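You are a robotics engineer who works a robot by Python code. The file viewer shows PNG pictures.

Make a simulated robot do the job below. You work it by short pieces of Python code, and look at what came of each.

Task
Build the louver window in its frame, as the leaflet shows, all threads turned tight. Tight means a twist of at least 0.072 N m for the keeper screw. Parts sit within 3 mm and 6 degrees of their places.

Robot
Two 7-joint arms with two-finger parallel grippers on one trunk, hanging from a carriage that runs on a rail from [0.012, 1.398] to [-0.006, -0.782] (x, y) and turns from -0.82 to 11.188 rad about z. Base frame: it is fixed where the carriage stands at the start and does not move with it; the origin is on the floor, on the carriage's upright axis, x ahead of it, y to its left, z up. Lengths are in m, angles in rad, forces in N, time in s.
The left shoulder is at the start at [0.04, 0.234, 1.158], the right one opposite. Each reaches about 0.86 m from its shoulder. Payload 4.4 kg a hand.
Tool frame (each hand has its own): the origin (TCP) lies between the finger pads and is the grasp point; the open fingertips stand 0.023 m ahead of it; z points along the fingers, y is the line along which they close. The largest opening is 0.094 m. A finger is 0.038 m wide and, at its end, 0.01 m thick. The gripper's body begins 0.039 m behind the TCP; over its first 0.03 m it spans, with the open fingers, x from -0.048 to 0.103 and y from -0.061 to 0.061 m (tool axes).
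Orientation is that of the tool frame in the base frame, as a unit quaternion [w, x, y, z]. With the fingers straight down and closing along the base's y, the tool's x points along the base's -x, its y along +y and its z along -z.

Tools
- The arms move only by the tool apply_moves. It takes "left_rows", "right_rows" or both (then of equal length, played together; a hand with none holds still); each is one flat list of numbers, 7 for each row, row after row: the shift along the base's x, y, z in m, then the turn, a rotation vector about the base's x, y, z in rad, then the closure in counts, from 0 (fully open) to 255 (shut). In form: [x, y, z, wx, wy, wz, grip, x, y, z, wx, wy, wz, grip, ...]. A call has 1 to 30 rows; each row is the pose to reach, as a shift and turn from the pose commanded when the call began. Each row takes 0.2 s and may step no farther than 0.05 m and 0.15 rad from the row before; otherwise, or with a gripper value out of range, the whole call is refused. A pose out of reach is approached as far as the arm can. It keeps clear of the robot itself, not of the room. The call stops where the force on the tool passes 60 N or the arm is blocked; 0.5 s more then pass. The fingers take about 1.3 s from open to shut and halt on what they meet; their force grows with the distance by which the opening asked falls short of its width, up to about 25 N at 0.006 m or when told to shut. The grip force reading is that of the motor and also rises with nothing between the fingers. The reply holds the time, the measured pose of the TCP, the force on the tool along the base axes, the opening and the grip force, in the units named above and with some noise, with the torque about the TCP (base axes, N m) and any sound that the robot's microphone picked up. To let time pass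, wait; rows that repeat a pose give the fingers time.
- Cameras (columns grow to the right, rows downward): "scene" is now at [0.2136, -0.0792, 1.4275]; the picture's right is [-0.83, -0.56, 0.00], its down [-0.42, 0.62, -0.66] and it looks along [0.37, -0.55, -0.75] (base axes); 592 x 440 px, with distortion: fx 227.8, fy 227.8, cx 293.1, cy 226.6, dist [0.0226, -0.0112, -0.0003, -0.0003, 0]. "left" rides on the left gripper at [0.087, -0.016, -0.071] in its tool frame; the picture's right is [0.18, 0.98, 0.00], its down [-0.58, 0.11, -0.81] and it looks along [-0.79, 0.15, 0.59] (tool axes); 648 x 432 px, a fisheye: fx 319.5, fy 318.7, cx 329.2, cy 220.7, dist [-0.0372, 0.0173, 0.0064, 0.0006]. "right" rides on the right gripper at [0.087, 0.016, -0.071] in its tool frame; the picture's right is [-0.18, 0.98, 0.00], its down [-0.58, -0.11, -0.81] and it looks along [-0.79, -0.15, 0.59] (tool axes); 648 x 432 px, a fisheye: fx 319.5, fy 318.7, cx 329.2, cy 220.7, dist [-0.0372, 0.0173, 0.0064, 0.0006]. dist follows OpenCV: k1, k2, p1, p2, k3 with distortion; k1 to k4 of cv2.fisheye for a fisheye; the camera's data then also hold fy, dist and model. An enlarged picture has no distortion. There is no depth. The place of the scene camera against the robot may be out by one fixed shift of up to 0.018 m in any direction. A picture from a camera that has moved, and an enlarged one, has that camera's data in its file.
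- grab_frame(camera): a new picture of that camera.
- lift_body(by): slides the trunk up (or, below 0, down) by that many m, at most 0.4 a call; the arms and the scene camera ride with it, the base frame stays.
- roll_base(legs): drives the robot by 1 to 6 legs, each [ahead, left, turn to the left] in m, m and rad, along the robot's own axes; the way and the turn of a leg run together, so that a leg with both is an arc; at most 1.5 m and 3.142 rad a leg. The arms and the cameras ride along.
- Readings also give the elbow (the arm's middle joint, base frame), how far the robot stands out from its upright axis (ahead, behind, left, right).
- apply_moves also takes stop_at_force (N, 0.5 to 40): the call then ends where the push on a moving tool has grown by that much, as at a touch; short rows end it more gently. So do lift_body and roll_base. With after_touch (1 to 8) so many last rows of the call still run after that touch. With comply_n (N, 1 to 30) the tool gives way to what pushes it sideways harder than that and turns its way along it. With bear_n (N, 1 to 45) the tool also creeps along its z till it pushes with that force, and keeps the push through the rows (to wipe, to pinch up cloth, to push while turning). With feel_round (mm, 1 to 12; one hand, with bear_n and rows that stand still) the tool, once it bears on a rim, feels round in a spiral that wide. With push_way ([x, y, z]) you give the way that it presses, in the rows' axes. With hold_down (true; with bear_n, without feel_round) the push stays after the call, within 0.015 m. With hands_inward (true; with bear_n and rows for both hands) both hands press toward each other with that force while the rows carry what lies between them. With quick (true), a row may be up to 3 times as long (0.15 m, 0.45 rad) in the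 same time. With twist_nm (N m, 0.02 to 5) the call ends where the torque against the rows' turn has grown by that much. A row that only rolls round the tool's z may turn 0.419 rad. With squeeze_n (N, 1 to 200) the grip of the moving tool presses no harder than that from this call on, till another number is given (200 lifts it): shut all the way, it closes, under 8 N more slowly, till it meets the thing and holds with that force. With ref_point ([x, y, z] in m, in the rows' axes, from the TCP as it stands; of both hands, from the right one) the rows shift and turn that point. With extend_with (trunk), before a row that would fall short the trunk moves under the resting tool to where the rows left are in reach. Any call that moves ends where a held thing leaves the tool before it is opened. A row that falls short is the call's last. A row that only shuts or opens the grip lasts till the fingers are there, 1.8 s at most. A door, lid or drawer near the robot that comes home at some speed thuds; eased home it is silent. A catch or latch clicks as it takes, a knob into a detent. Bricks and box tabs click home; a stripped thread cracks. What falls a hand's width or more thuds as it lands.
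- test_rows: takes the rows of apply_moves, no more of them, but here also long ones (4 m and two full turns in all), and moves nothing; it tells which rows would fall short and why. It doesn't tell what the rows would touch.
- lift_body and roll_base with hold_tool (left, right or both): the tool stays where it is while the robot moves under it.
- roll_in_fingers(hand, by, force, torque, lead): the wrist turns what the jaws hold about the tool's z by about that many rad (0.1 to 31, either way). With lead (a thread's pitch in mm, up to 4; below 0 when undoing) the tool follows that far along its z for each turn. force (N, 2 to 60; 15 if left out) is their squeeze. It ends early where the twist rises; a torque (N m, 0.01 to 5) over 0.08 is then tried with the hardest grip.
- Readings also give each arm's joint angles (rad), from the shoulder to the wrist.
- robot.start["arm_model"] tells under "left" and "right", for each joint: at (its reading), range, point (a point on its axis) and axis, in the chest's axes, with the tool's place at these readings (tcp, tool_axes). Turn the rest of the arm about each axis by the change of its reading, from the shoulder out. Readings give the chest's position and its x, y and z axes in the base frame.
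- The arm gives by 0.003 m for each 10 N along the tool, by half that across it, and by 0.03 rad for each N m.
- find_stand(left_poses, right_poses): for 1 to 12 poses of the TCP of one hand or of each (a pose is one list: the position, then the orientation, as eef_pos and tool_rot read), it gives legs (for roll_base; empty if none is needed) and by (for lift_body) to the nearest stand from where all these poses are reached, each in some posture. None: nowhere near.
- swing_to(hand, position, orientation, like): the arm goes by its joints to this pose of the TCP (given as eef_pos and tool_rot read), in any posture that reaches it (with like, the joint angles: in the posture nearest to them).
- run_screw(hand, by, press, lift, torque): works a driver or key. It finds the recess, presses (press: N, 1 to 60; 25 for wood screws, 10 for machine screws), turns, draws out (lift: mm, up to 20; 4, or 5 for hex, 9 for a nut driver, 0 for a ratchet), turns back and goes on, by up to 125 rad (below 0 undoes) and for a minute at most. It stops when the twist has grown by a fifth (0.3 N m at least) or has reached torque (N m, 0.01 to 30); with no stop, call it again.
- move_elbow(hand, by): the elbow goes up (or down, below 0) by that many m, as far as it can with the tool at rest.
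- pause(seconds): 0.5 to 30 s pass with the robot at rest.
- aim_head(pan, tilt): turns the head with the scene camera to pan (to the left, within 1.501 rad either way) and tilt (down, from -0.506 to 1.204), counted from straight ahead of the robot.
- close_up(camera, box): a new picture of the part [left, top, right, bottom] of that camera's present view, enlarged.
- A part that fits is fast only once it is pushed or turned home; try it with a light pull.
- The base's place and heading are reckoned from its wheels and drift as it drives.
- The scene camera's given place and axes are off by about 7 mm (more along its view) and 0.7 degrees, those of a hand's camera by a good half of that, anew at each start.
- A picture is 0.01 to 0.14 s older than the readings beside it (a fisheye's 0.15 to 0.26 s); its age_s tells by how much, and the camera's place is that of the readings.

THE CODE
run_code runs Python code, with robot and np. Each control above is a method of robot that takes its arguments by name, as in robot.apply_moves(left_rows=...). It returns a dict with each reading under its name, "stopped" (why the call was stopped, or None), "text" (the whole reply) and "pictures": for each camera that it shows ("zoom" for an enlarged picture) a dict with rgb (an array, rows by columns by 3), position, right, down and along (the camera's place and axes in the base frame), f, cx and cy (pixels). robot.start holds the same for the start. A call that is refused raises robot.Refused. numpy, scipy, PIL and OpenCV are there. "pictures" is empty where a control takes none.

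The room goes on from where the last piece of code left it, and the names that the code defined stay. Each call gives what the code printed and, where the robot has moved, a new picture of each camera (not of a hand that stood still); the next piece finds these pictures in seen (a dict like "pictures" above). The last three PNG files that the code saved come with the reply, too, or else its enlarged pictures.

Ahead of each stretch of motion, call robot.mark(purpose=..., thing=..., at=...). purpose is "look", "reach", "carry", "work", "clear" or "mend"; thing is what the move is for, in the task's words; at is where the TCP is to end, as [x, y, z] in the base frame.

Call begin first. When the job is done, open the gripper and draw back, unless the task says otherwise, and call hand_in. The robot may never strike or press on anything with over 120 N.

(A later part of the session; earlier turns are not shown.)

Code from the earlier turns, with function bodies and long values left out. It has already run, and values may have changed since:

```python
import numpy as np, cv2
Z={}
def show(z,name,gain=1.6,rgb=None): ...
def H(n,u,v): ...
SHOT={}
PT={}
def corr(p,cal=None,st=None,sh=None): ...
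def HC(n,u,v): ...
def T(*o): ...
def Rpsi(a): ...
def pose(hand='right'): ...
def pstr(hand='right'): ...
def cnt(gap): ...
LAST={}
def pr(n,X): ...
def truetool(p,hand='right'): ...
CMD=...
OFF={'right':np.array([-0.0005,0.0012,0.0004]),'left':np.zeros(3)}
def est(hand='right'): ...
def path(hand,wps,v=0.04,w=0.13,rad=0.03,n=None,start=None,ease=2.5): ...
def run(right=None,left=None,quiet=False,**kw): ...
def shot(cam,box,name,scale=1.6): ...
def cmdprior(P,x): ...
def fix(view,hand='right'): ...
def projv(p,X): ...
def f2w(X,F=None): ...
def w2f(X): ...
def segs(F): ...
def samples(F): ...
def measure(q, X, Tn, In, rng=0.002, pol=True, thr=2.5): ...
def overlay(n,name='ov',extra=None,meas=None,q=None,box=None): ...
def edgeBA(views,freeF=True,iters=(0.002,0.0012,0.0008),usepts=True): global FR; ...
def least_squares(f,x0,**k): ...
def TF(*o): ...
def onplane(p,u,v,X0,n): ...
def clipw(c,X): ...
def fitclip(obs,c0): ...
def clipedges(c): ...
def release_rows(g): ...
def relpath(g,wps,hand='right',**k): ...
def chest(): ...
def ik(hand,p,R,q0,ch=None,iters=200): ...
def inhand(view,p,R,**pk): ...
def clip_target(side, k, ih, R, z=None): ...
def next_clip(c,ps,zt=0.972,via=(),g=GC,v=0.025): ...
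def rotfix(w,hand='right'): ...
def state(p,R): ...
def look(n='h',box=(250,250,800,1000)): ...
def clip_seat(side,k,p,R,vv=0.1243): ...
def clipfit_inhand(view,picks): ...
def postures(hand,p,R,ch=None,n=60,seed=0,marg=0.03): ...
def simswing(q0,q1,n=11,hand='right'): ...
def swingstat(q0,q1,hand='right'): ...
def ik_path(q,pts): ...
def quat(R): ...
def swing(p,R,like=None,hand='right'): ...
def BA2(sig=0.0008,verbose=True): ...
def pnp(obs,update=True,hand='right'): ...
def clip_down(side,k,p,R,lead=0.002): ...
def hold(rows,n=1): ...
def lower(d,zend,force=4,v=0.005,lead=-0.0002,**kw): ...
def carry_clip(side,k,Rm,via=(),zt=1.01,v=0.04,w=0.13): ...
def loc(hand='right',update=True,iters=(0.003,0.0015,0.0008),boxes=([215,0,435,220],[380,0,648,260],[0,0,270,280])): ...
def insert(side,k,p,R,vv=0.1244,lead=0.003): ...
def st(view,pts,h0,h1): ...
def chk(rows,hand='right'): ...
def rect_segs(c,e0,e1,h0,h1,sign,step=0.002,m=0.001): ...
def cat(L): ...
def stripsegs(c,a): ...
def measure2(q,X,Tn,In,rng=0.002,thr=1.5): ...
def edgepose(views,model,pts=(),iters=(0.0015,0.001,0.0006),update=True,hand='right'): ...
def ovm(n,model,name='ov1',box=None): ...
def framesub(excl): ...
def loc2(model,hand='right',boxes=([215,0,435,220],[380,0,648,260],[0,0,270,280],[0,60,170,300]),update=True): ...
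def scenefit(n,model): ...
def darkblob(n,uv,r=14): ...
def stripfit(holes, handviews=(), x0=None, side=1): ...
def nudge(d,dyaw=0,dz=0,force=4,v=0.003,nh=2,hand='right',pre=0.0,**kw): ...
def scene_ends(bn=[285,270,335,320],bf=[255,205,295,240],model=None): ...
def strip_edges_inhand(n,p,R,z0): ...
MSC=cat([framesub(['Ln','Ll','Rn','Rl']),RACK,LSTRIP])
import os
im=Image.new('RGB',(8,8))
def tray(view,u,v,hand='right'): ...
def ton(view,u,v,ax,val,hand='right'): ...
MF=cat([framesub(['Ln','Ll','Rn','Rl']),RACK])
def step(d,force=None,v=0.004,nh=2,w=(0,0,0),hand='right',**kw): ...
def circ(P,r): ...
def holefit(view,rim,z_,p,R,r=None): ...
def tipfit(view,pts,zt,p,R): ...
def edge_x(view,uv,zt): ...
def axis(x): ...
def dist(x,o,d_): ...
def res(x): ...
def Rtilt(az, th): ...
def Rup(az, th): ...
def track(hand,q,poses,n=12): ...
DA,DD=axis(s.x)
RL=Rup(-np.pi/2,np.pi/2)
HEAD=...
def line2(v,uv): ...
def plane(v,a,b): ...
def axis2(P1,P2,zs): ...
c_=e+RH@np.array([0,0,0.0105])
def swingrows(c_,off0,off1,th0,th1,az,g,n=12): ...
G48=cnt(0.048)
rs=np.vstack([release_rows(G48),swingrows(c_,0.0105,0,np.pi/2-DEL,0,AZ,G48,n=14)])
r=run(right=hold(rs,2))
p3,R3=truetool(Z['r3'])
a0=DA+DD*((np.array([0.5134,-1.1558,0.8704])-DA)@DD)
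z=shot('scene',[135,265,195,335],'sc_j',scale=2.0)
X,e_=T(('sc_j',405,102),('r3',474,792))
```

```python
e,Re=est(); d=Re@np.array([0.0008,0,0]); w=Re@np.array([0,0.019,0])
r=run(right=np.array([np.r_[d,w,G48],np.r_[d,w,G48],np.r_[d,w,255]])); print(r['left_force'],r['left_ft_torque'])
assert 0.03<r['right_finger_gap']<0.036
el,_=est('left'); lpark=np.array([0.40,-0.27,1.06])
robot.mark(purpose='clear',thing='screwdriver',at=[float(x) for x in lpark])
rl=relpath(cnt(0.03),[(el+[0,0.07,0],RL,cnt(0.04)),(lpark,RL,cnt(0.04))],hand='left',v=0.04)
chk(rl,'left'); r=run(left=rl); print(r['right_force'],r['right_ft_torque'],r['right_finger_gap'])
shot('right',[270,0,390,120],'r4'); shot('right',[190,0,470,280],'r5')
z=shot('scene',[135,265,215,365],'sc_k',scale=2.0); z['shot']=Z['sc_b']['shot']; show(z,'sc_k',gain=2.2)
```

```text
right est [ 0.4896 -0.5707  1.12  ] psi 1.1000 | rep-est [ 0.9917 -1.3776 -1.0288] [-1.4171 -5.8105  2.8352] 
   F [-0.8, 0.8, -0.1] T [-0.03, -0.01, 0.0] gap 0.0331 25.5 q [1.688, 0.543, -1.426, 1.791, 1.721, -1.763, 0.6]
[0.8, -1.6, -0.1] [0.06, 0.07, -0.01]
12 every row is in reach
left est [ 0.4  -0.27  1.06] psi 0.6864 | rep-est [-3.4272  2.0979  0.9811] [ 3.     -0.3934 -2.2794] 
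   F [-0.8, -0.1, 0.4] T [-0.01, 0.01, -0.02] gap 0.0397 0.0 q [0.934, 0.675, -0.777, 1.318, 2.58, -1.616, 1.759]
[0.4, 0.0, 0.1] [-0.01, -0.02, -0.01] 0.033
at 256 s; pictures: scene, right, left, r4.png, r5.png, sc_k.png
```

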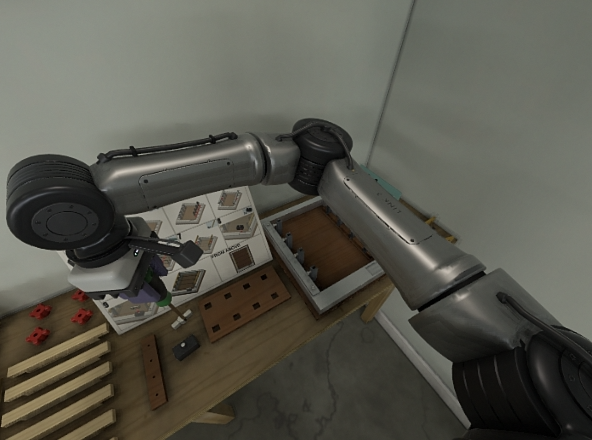

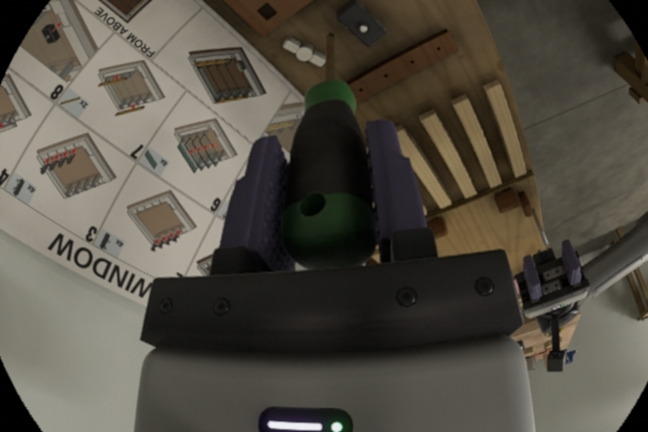

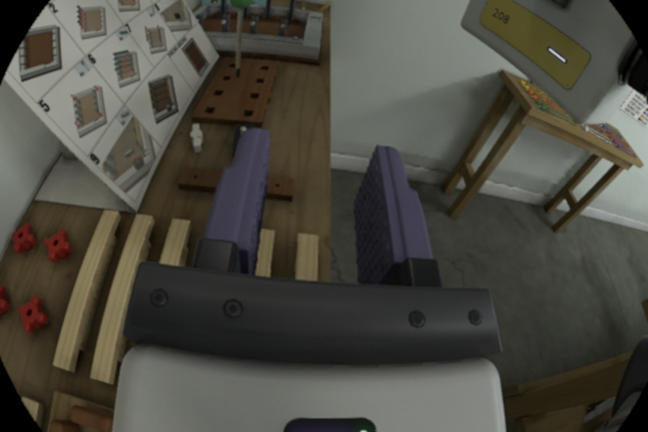

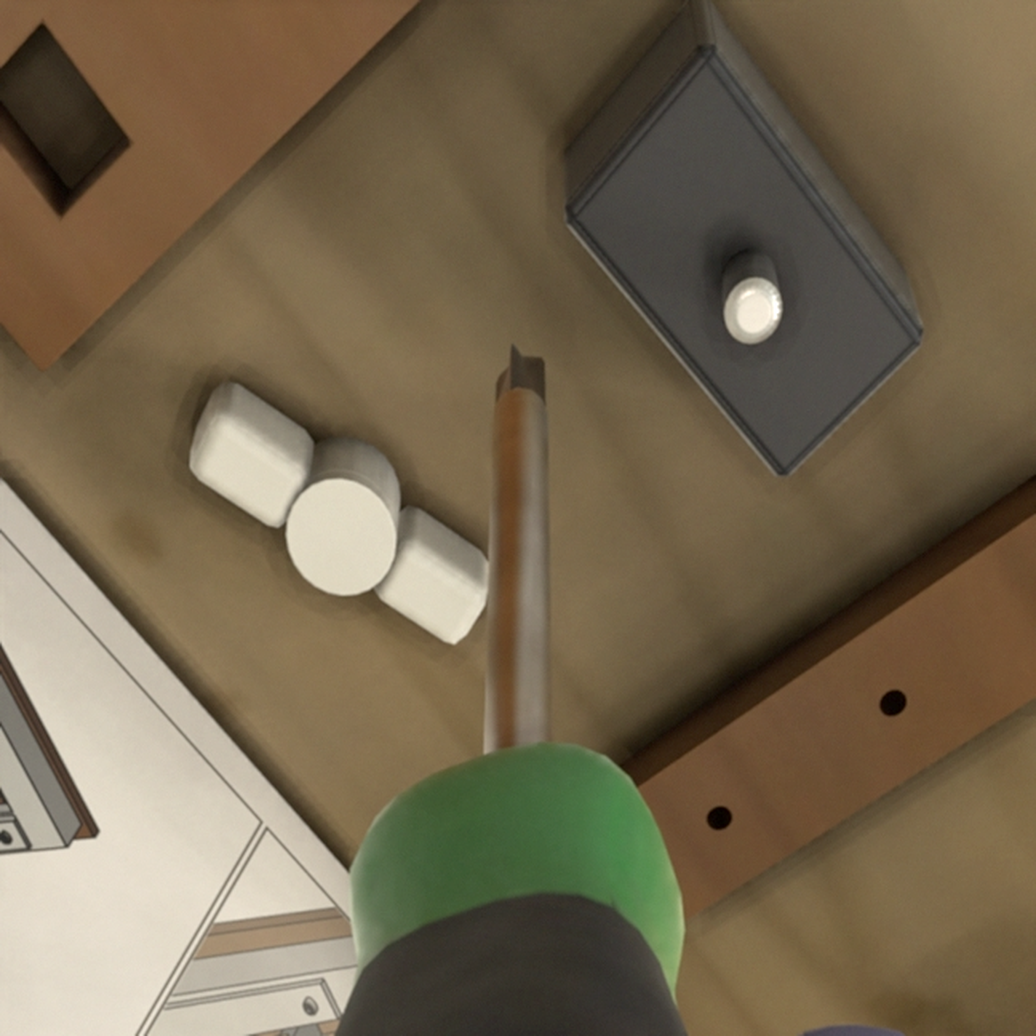

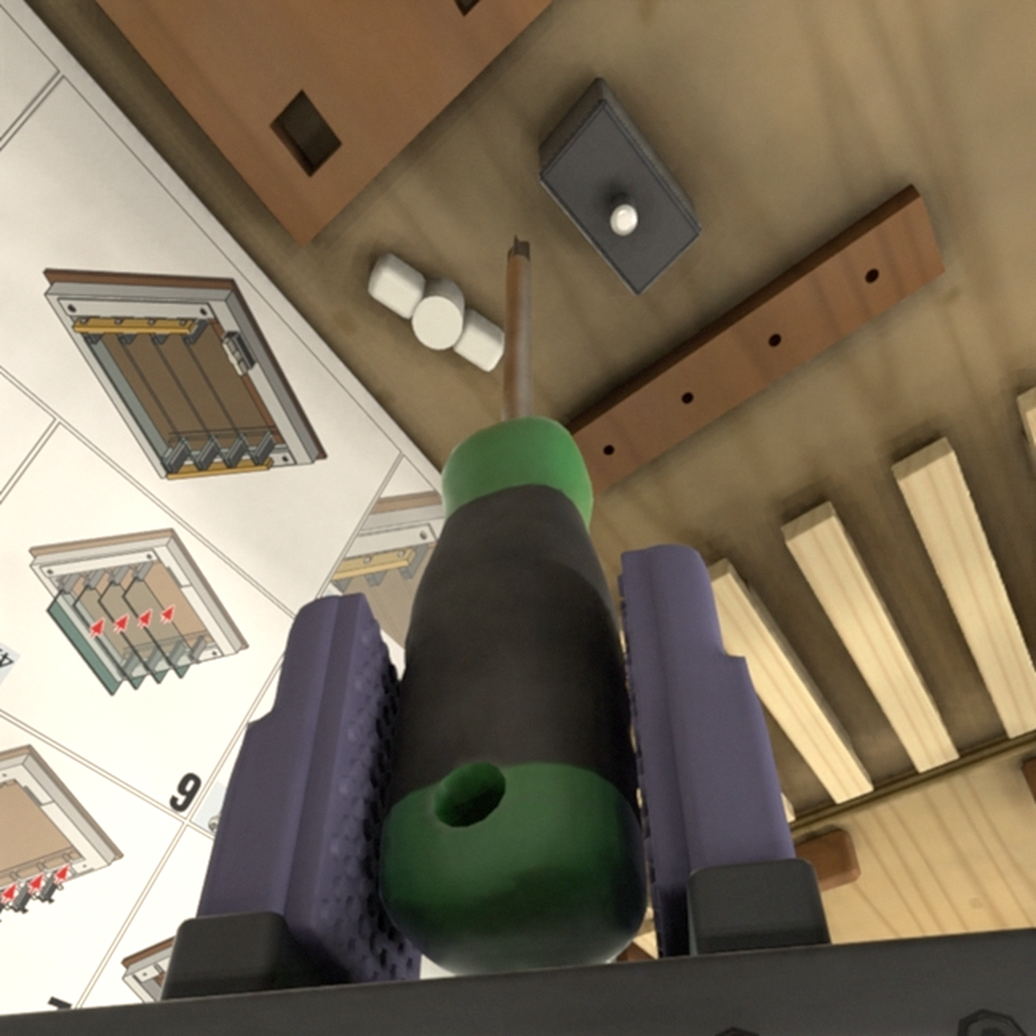

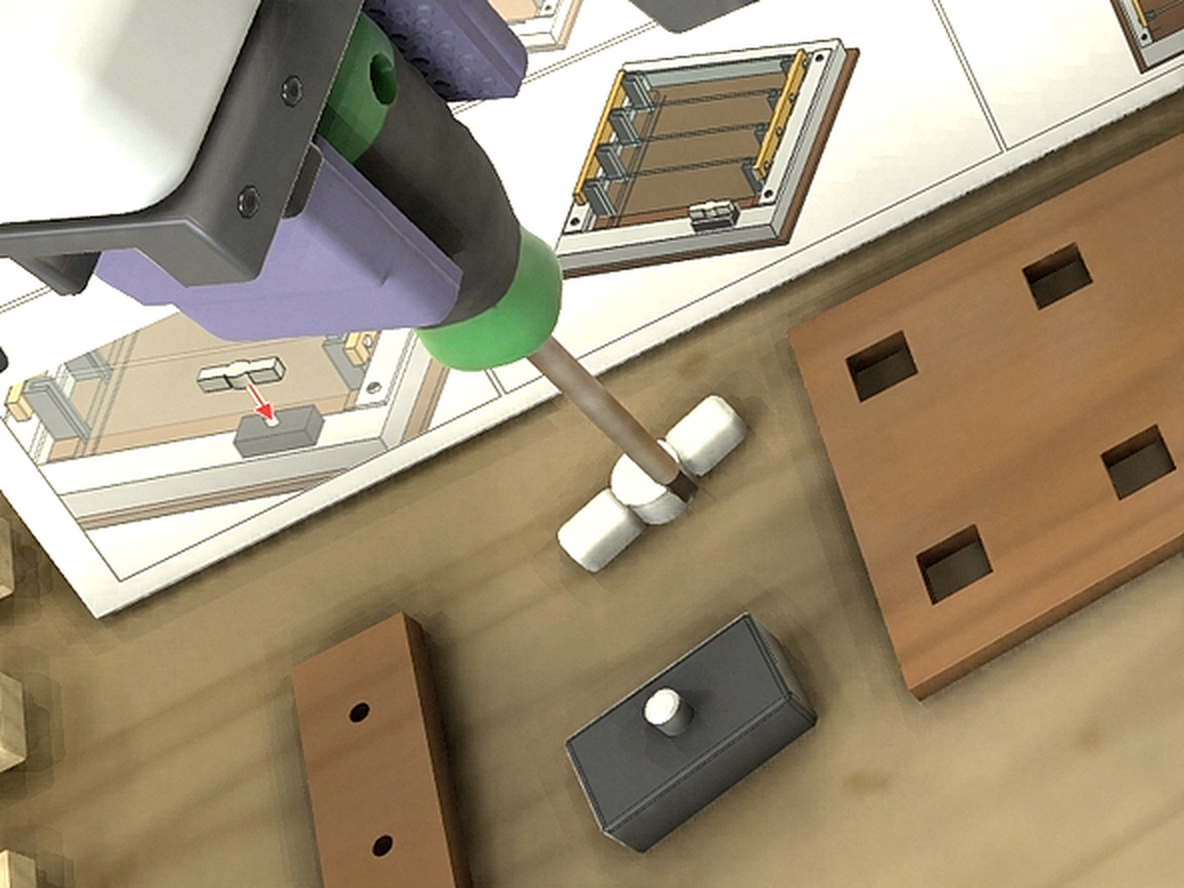

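```python
p4,R4_=pnp([('r4','gF1fl',61,216),('r4','gF1nr',42,24),('r4','gF1nl',131,143),('r4','stud',753,314),('r4','K1',719,818),('r4','K2',893,702),('r5','K3',775,340),('r5','K4',872,275),('r4','Hd',341,537)],update=False)
for zt in (0.1696,0.1716,0.1736): print('black start',ton('r4',522,412,2,zt)*1000,'near edge',ton('r4',521,388,2,zt)*1000,'L/R',ton('r4',496,412,2,zt)*1000,ton('r4',548,412,2,zt)*1000)
Z['sc_k']['shot']='sck'; SHOT['sck']=SHOT[Z['sc_b']['shot']].copy()
obs=[('gF1fl',846,365),('gF1fr',902,331),('gF1nr',917,368),('gF1nl',861,402),('gN1fl',917,562),('gN1fr',975,525),('gN1nr',992,566),('gN1nl',933,604),('K1',359,712),('K2',382,846),('stud',663,706),('gF2fl',1022,273),('gN2nr',1175,466)]
def fitscene(view,obs,prior):
    def res(x): return np.r_[np.concatenate([(projv(corr(Z[view],sh=x),np.array([PT[k] if isinstance(k,str) else k]))[0]-np.array(H(view,u,w)[1:]))/0.5 for k,u,w in obs]),(x-prior)/([.001]*3+[.002]*3)]
    s=least_squares(res,prior,loss='soft_l1',x_scale=1e-3); SHOT[Z[view]['shot']]=s.x; print('scene res',np.round(np.abs(s.fun[:-6]).mean(),2),(s.x-prior)*1000)
fitscene('sc_k',obs,SHOT['sck'].copy())
for uv in [(543,353),(610,417),(672,476)]: print(R4_.T@(onplane(*HC('sc_k',*uv),p4,R4_[:,1])-p4)*1000)
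X,e_=T(('sc_k',672,476),('r4',522,412)); print(R4_.T@(X-p4)*1000,e_)
shot('left',[215,30,265,90],'l7',scale=1.4); z=shot('scene',[172,308,196,326],'sc_l',scale=1.5); z['shot']='sck'; show(z,'sc_l',gain=2.2)
```

```text
res [0.2 0.1 0.4 1.1 0.2 1.  0.3 0.3 0.8]
true [ 0.4915 -0.5724  1.1204] psi 1.1013 [-0.0015 -0.0173] -est [ 1.8409 -1.6874  0.3934] -rep [ 0.4964 -0.3652  1.9257]
black start [ -3.8572   0.2795 169.6   ] near edge [ -1.4769   0.6088 169.6   ] L/R [ -3.3144  -2.5784 169.6   ] [ -4.3999   3.1374 169.6   ]
black start [ -4.6337   0.1406 171.6   ] near edge [ -2.2336   0.4727 171.6   ] L/R [ -4.0864  -2.7409 171.6   ] [ -5.1809   3.0221 171.6   ]
black start [ -5.4101   0.0017 173.6   ] near edge [ -2.9904   0.3365 173.6   ] L/R [ -4.8584  -2.9034 173.6   ] [ -5.9619   2.9069 173.6   ]
scene res 1.32 [-0.0375 -0.0653 -1.1808  0.538  -0.256  -0.2046]
[-3.2291  0.     96.1999]
[ -3.2752   0.     131.9209]
[ -3.2739  -0.     169.1567]
[ -3.1216   0.34   168.2923] [0.22 0.22]
at 256 s; pictures: l7.png, sc_l.png
```

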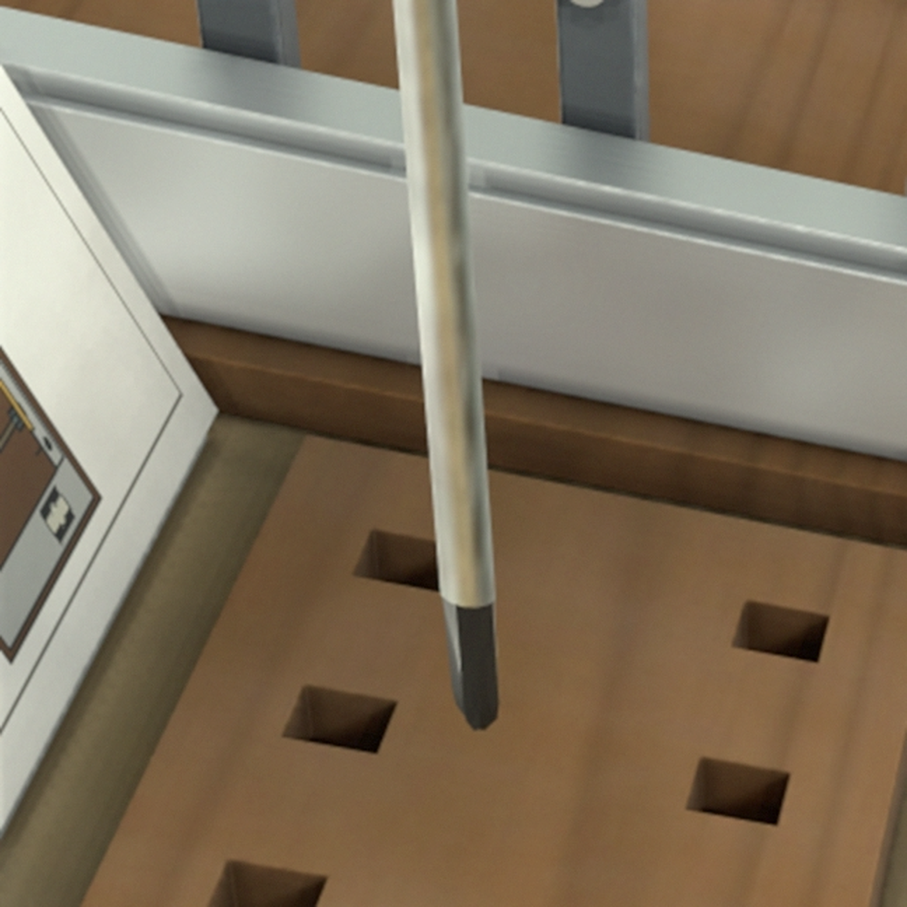

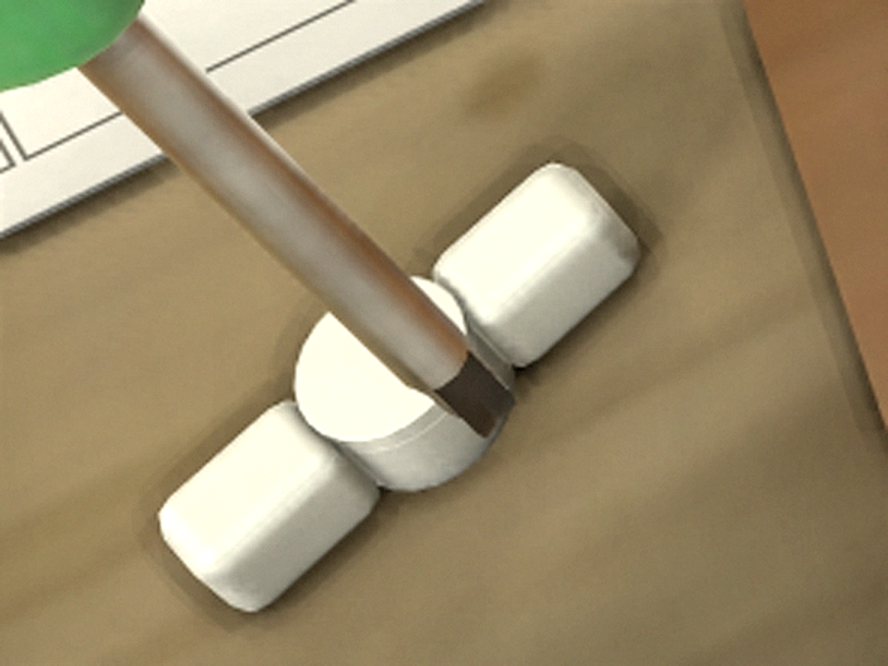

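```python
DT=np.array([-0.0035,0.0003,0.185])
OFF['right']=p4-CMD['right'][0]
R_=Rpsi(np.pi/2); tg=HEAD['Ln']+[0,0,0.007]-R_@DT+[0.0005,0.001,0]; print(tg)
robot.mark(purpose='carry',thing='screwdriver',at=[float(x) for x in tg])
rows=path('right',[([0.44,-0.75,1.12],1.4,255),([tg[0],tg[1]+0.005,1.105],np.pi/2,255),(tg,np.pi/2,255)],v=0.04,rad=0.03)
chk(rows); run(hold(rows,2))
shot('right',[305,10,355,60],'d1')
p,R=loc2(MF); SHOT[Z['d1']['shot']]=SHOT[Z[LAST['names'][0]]['shot']].copy(); ovm(LAST['names'][0],MF,'ov1')
shot('scene',[230,170,410,330],'sc_b',scale=1.0); scenefit('sc_b',MSC); os.remove('sc_b.png')
z=shot('scene',[300,275,330,300],'sc_m',scale=1.7); z['shot']=Z['sc_b']['shot']; show(z,'sc_m',gain=1.8)
print(pr('d1',HEAD['Ln']),pr('d1',p+R@DT),pr('sc_m',HEAD['Ln']),pr('sc_m',p+R@DT))
```

```text
[ 0.4318 -0.8652  1.084 ]
11 every row is in reach
right est [ 0.4318 -0.8652  1.084 ] psi 1.5708 | rep-est [-1.4237  1.1157 -6.1392] [-2.3073  2.4362  1.2508] 
   F [-0.3, -0.6, -0.1] T [-0.01, 0.02, 0.01] gap 0.033 24.7 q [1.524, 1.435, -1.293, 2.421, 1.744, -1.73, -0.14]
L68 n [98, 100, 264, 250] med 0.27034365846221653 true [ 0.432  -0.8657  1.08  ] psi 1.5722 [-0.0043 -0.0008] -est [ 0.1262 -0.5052 -4.0333] -rep [ 1.5 -1.6  2.1]
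scene n 625 med px 0.09082718800629624 [-0.5808 -2.305   0.3661 -3.9595  1.3914 -0.6337]
[520.4231 474.0489] [524.8122 500.9043] [448.4572 359.3188] [448.7374 348.7296]
at 259 s; pictures: scene, right, d1.png, ov1.png, sc_m.png
```

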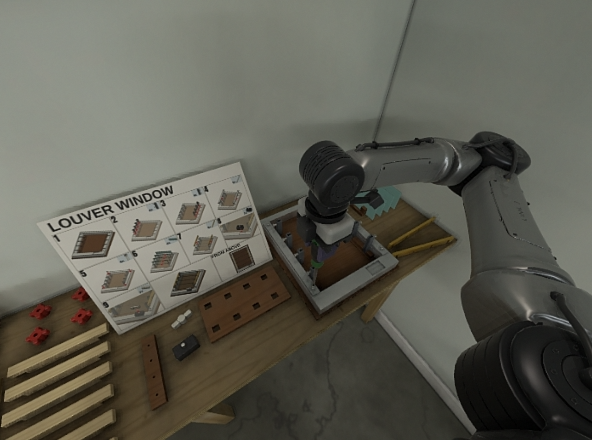

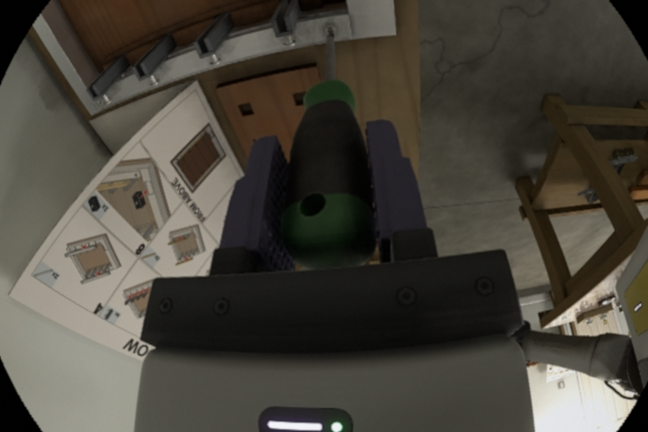

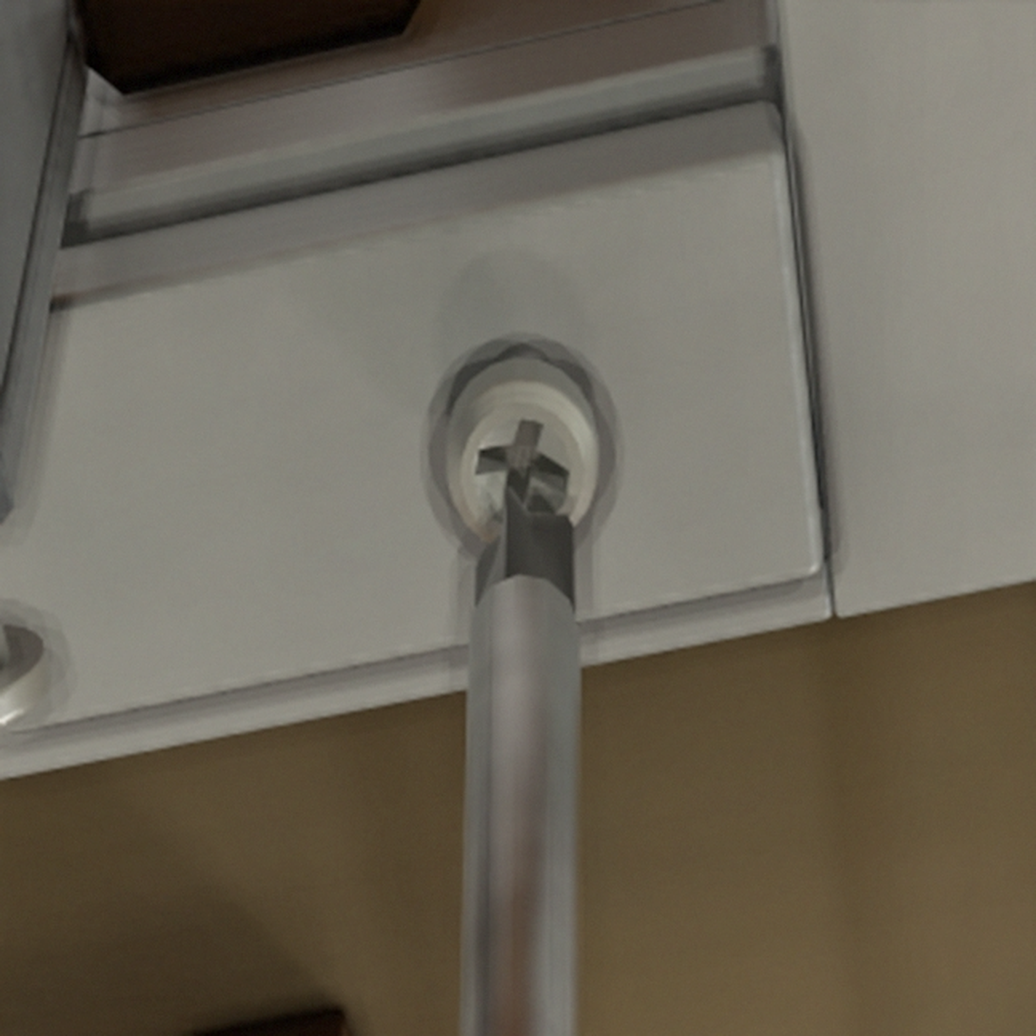

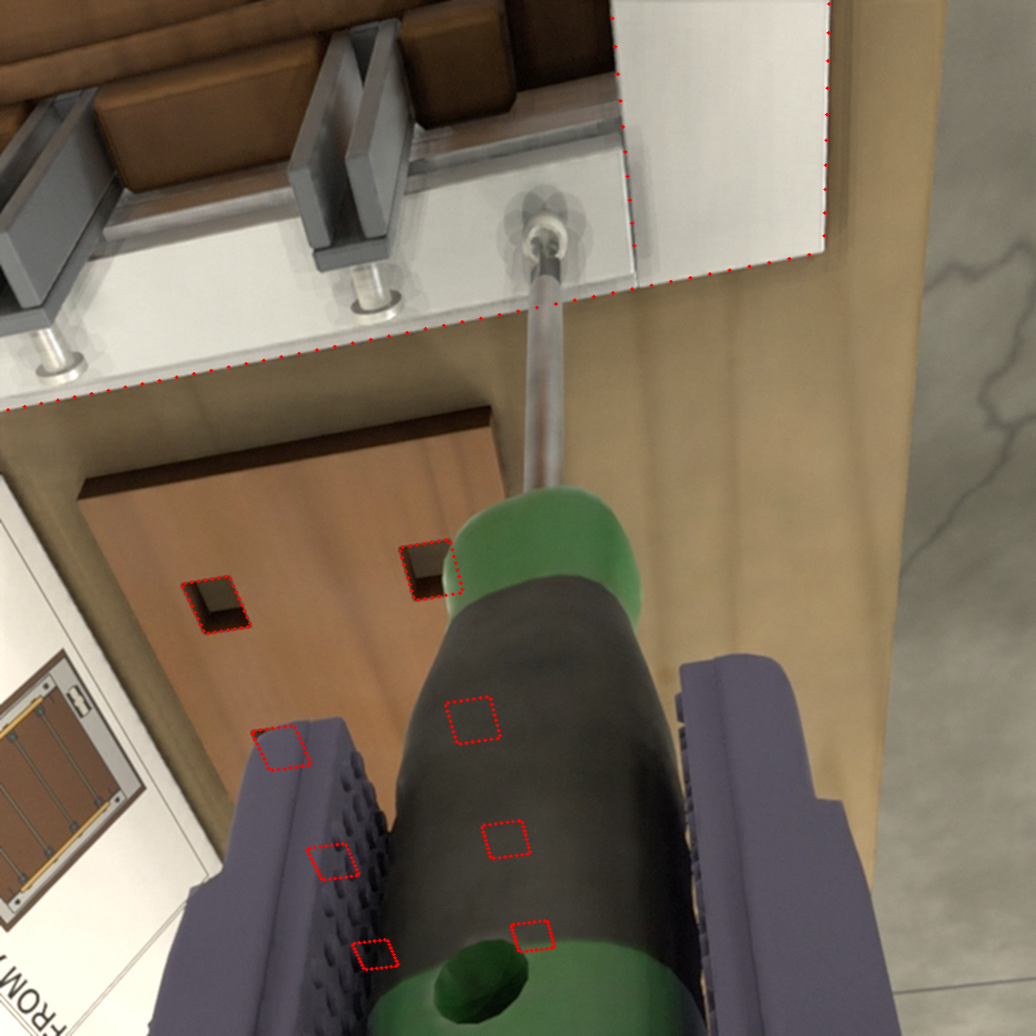

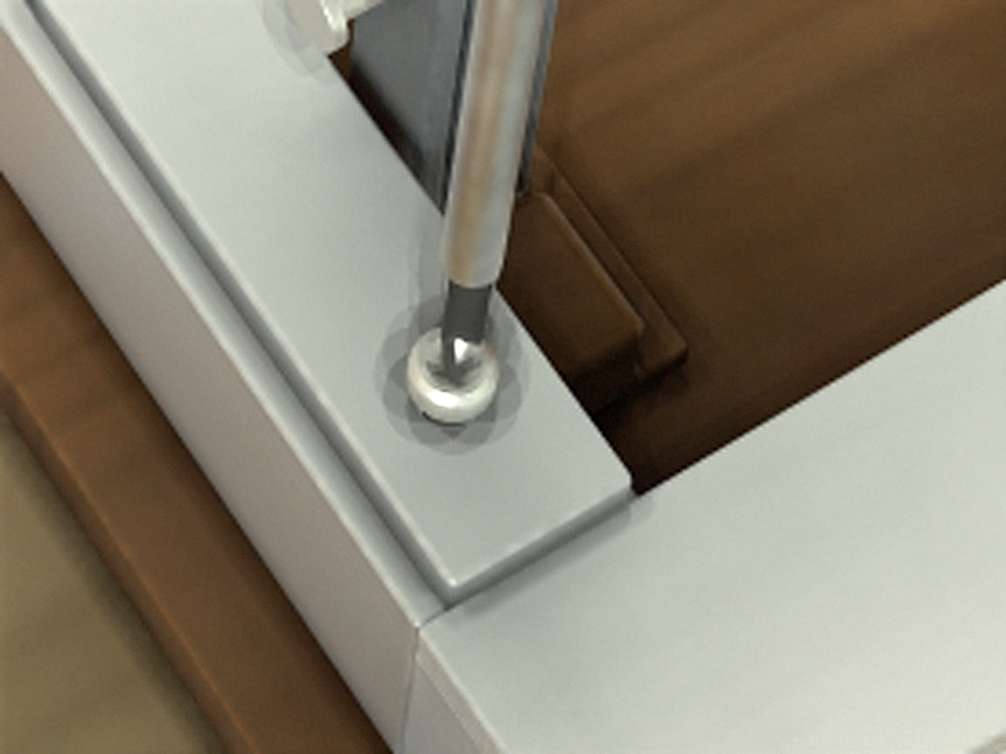

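```python
hd,e1=T(('d1',524,473),('sc_m',454,361)); bs,e2=T(('d1',526,622),('sc_m',473,263))
print('head',hd,e1,'black start',bs,e2,'diff',(bs-hd)*1000,'tool',R.T@(bs-p)*1000)
print(axis2(plane('d1',(526,624),(519,1030)),plane('sc_m',(473,263),(511,3)),(0.895,0.91,0.95)))
im.save('s.png')
```

```text
head [ 0.4307 -0.8629  0.8923] [0.17 0.17] black start [ 0.4305 -0.8632  0.9131] [0.27 0.27] diff [-0.1178 -0.2951 20.7879] tool [ -2.6419   0.7082 166.8712]
[array([ 0.4304, -0.8635,  0.895 ]), array([ 0.4306, -0.8636,  0.91  ]), array([ 0.4311, -0.8639,  0.95  ])]
at 259 s; pictures: s.png
```

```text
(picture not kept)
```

```python
robot.mark(purpose='work',thing='keeper screw',at=[float(p[0]),float(p[1]),1.068])
t0=LAST['r']['time_s']
r=robot.run_screw(hand='right',by=45,press=10,lift=4,torque=0.13); LAST['r']=r
print(r['text']); print('dt',r['time_s']-t0)
shot('right',[305,10,355,60],'d2')
z=shot('scene',[300,275,330,300],'sc_m',scale=1.7); z['shot']=Z['sc_b']['shot']; show(z,'sc_m',gain=1.8)
```

```text
time_s: 315.2
left_eef_pos: [0.3954, -0.2696, 1.0607]
left_tool_rot: [-0.5, -0.5, 0.501, -0.499]
left_force: [-0.3, 0.2, 0.3]
left_ft_torque: [0.02, -0.04, 0.01]
left_finger_gap: 0.0397
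left_gripper_force: 0.1
left_joint angles: [0.93, 0.679, -0.775, 1.325, 2.581, -1.613, 1.759]
left_elbow: [0.0725, -0.1484, 1.0135]
right_eef_pos: [0.4293, -0.8614, 1.0745]
right_tool_rot: [-0.007, 0.393, 0.919, 0.0]
right_force: [-0.2, 0.3, -0.9]
right_ft_torque: [0.03, 0.0, 0.02]
right_finger_gap: 0.0328
right_gripper_force: 24.9
right_joint angles: [0.929, 1.365, -0.658, 2.424, 1.717, -1.841, 2.264]
right_elbow: [0.366, -1.1695, 1.1434]
trunk travel left (down, up): [-0.398, 0.372]
robot x, y, heading: [-0.0064, -0.6837, 0.437]
stands out: [0.664, 0.094, 0.535, 0.673]
chest position: [-0.0063, -0.6836, 1.1796]
chest axes: [[0.9073, 0.4205, 0.0], [-0.4205, 0.9073, 0.0001], [0.0, -0.0001, 1.0]]
head pan, tilt: [-0.976, 0.846]
turned: 14.818
dt 56.30000000000001
at 315 s; pictures: scene, right, d2.png, sc_m.png
```

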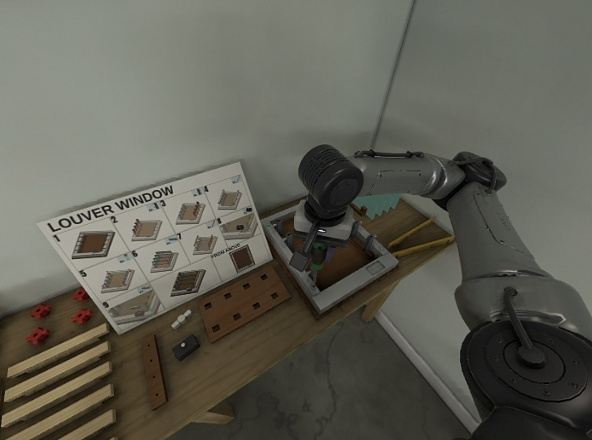

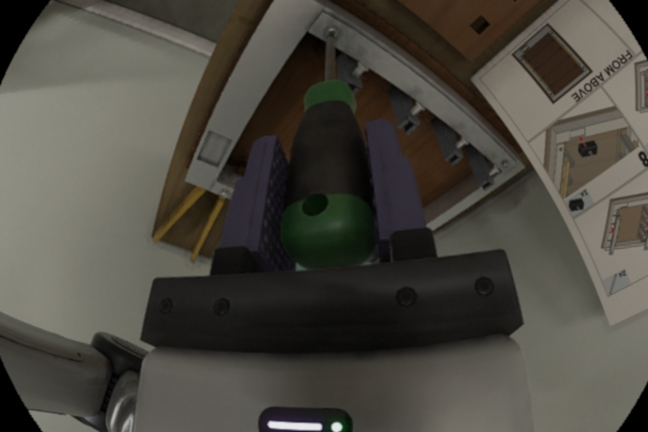

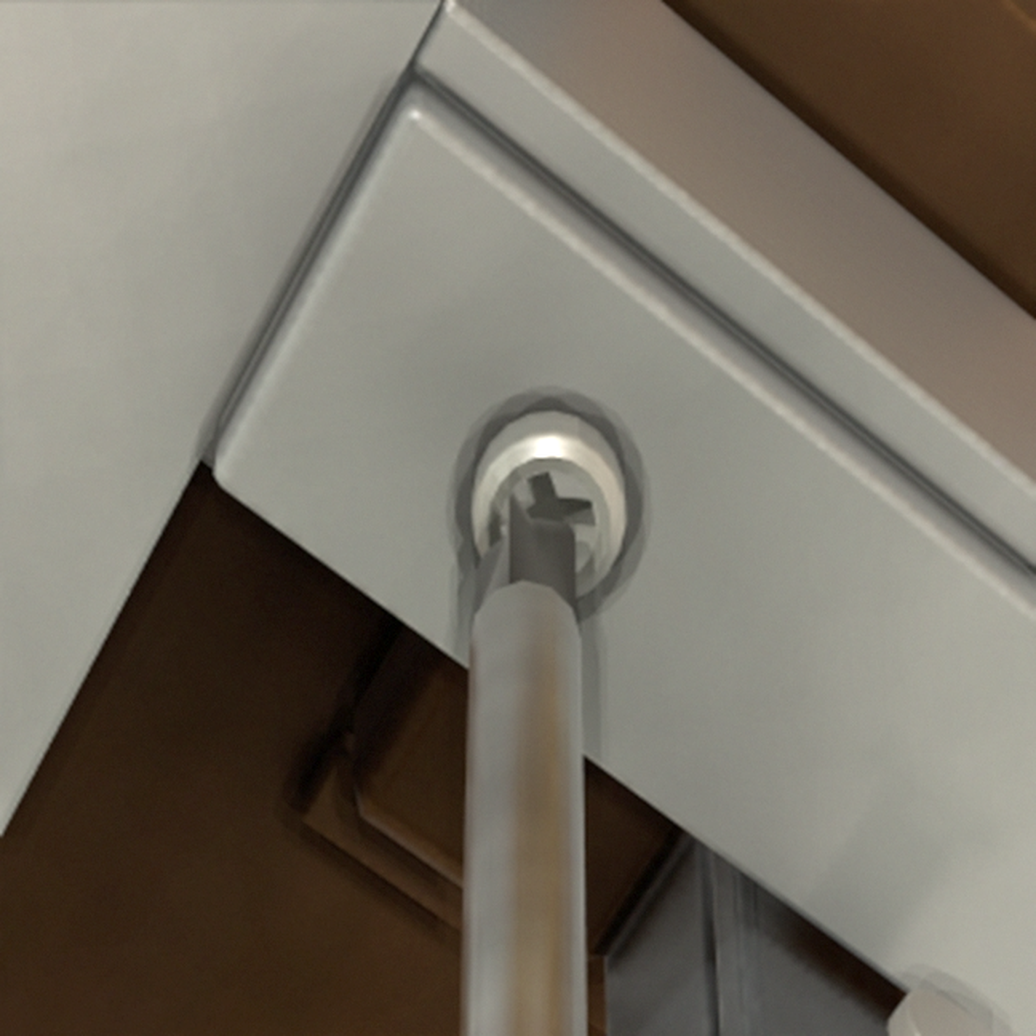

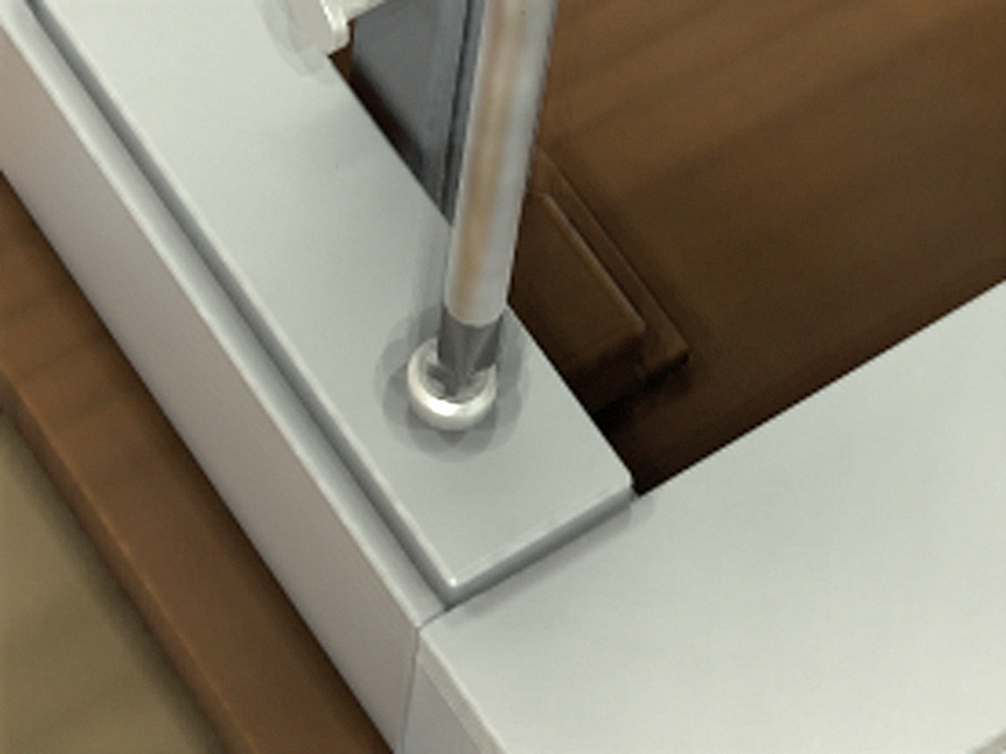

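```python
def resync(hand='right'):
    p_,R_=pose(hand); CMD[hand]=[p_.copy(),R_.copy()]; OFF[hand]=np.zeros(3)
resync()
p,R=loc2(MF); SHOT[Z['d2']['shot']]=SHOT[Z[LAST['names'][0]]['shot']].copy()
hd,e1=T(('d2',545,528),('sc_m',453,371)); bs,e2=T(('d2',527,628),('sc_m',474,299))
print('head',hd,e1,'black start',bs,e2,'diff',(bs-hd)*1000,'tool',R.T@(bs-p)*1000)
t0=LAST['r']['time_s']
r=robot.run_screw(hand='right',by=45,press=10,lift=4,torque=0.13); LAST['r']=r
print('\n'.join(l for l in r['text'].split('\n') if not l.startswith(('left','chest','trunk','robot x','stands','head pan')))); print('dt',r['time_s']-t0,r['stopped'])
resync(); print(pstr('right'))
shot('right',[305,10,355,60],'d3')
z=shot('scene',[300,275,330,300],'sc_m',scale=1.7); z['shot']=Z['sc_b']['shot']; show(z,'sc_m',gain=1.8)
```

```text
L69 n [155, 299, 164, 198] med 0.5766140700686 true [ 0.4291 -0.8619  1.0739] psi -0.8067 [-0.0121  0.0074] -est [-1.086   1.0973 -0.4108] -rep [-1.1  1.1 -0.4]
head [ 0.4317 -0.864   0.8867] [0. 0.] black start [ 0.4296 -0.8631  0.9065] [0.3 0.3] diff [-2.0817  0.9686 19.7435] tool [ -3.4797   0.1729 167.4074]
time_s: 356.7
right_eef_pos: [0.429, -0.863, 1.0677]
right_tool_rot: [-0.006, 0.115, 0.993, -0.002]
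right_force: [0.6, -1.2, -0.5]
right_ft_torque: [-0.1, -0.05, -0.01]
right_finger_gap: 0.0328
right_gripper_force: 24.9
right_joint angles: [0.862, 1.354, -0.62, 2.428, 1.686, -1.845, 1.686]
right_elbow: [0.3622, -1.1706, 1.1387]
turned: 12.27
stopped: the twist has grown
dt 41.5 the twist has grown
[ 0.4298 -0.8625  1.0663] psi -0.2299 zaxis [-0.0154 -0.0011 -0.9999]
at 357 s; pictures: scene, right, d3.png, sc_m.png
```

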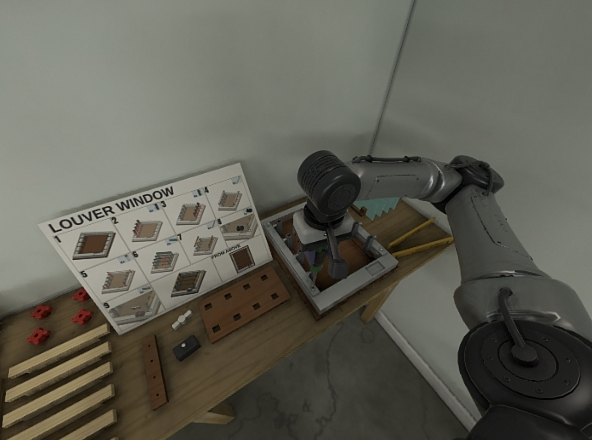

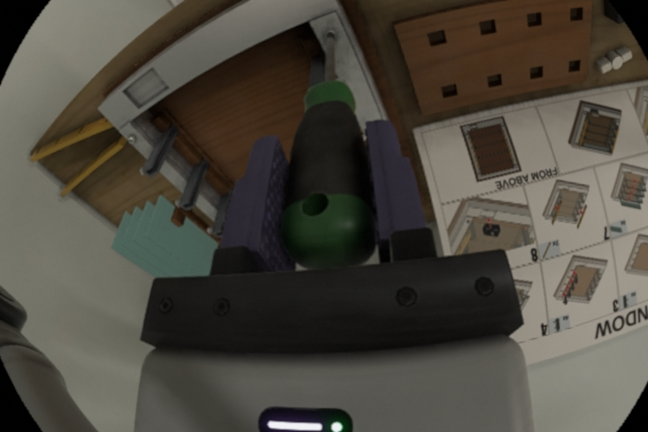

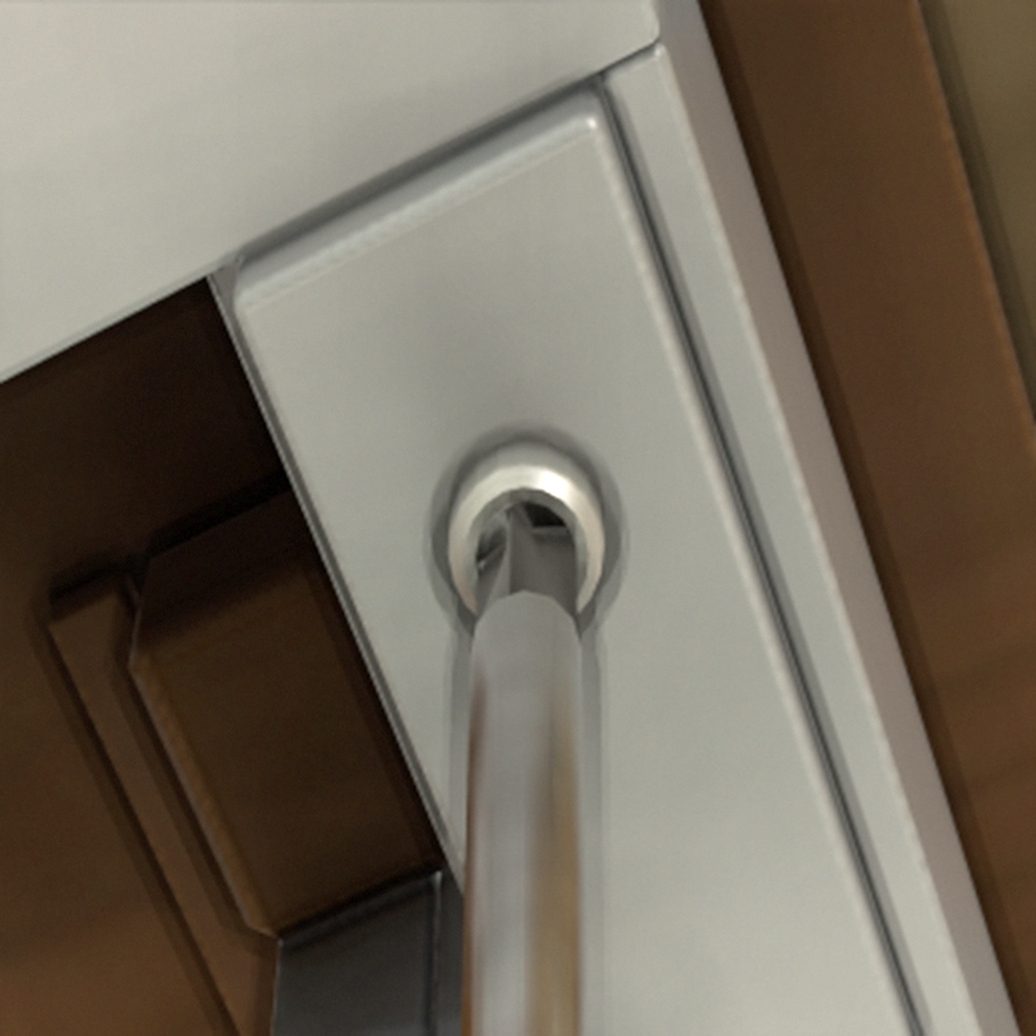

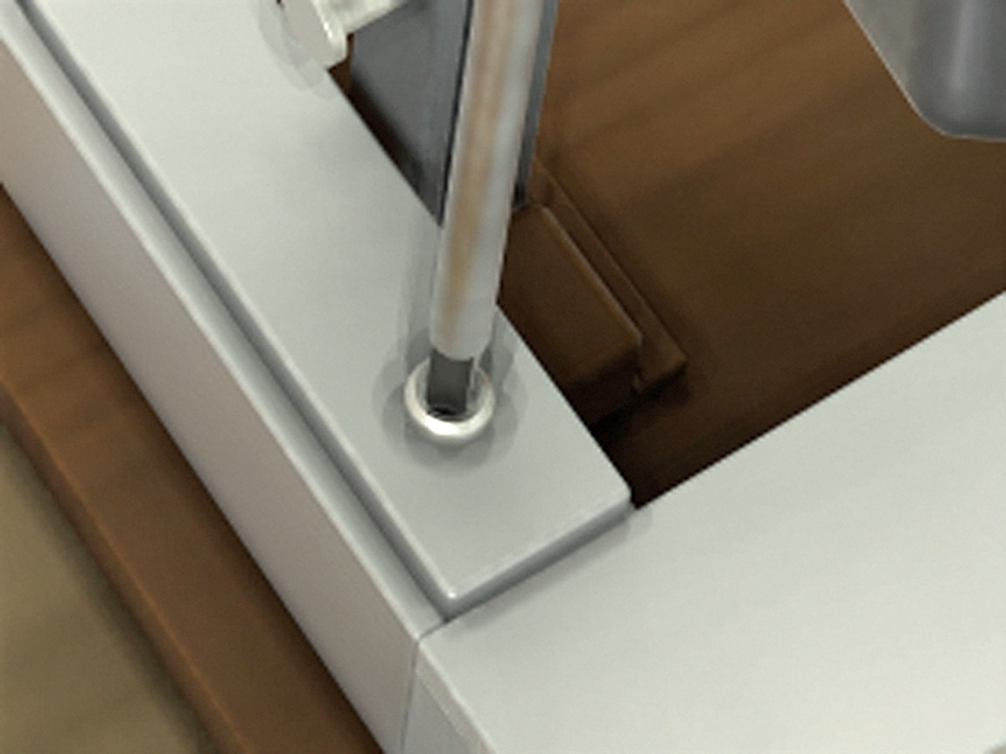

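```python
show(Z['L68_3'],'ov1'); show(Z['L69_1'],'ov2')
p,R=loc2(MF); SHOT[Z['d3']['shot']]=SHOT[Z[LAST['names'][0]]['shot']].copy()
shot('left',[290,0,340,50],'l8',scale=1.5)
```

```text
L70 n [92, 225, 185, 202] med 0.33335873632814295 true [ 0.4293 -0.8623  1.0674] psi -0.2295 [-0.0124  0.0016] -est [-0.4298  0.1844  1.0653] -rep [-0.4  0.2  1.1]
at 357 s; pictures: ov1.png, ov2.png, l8.png
```

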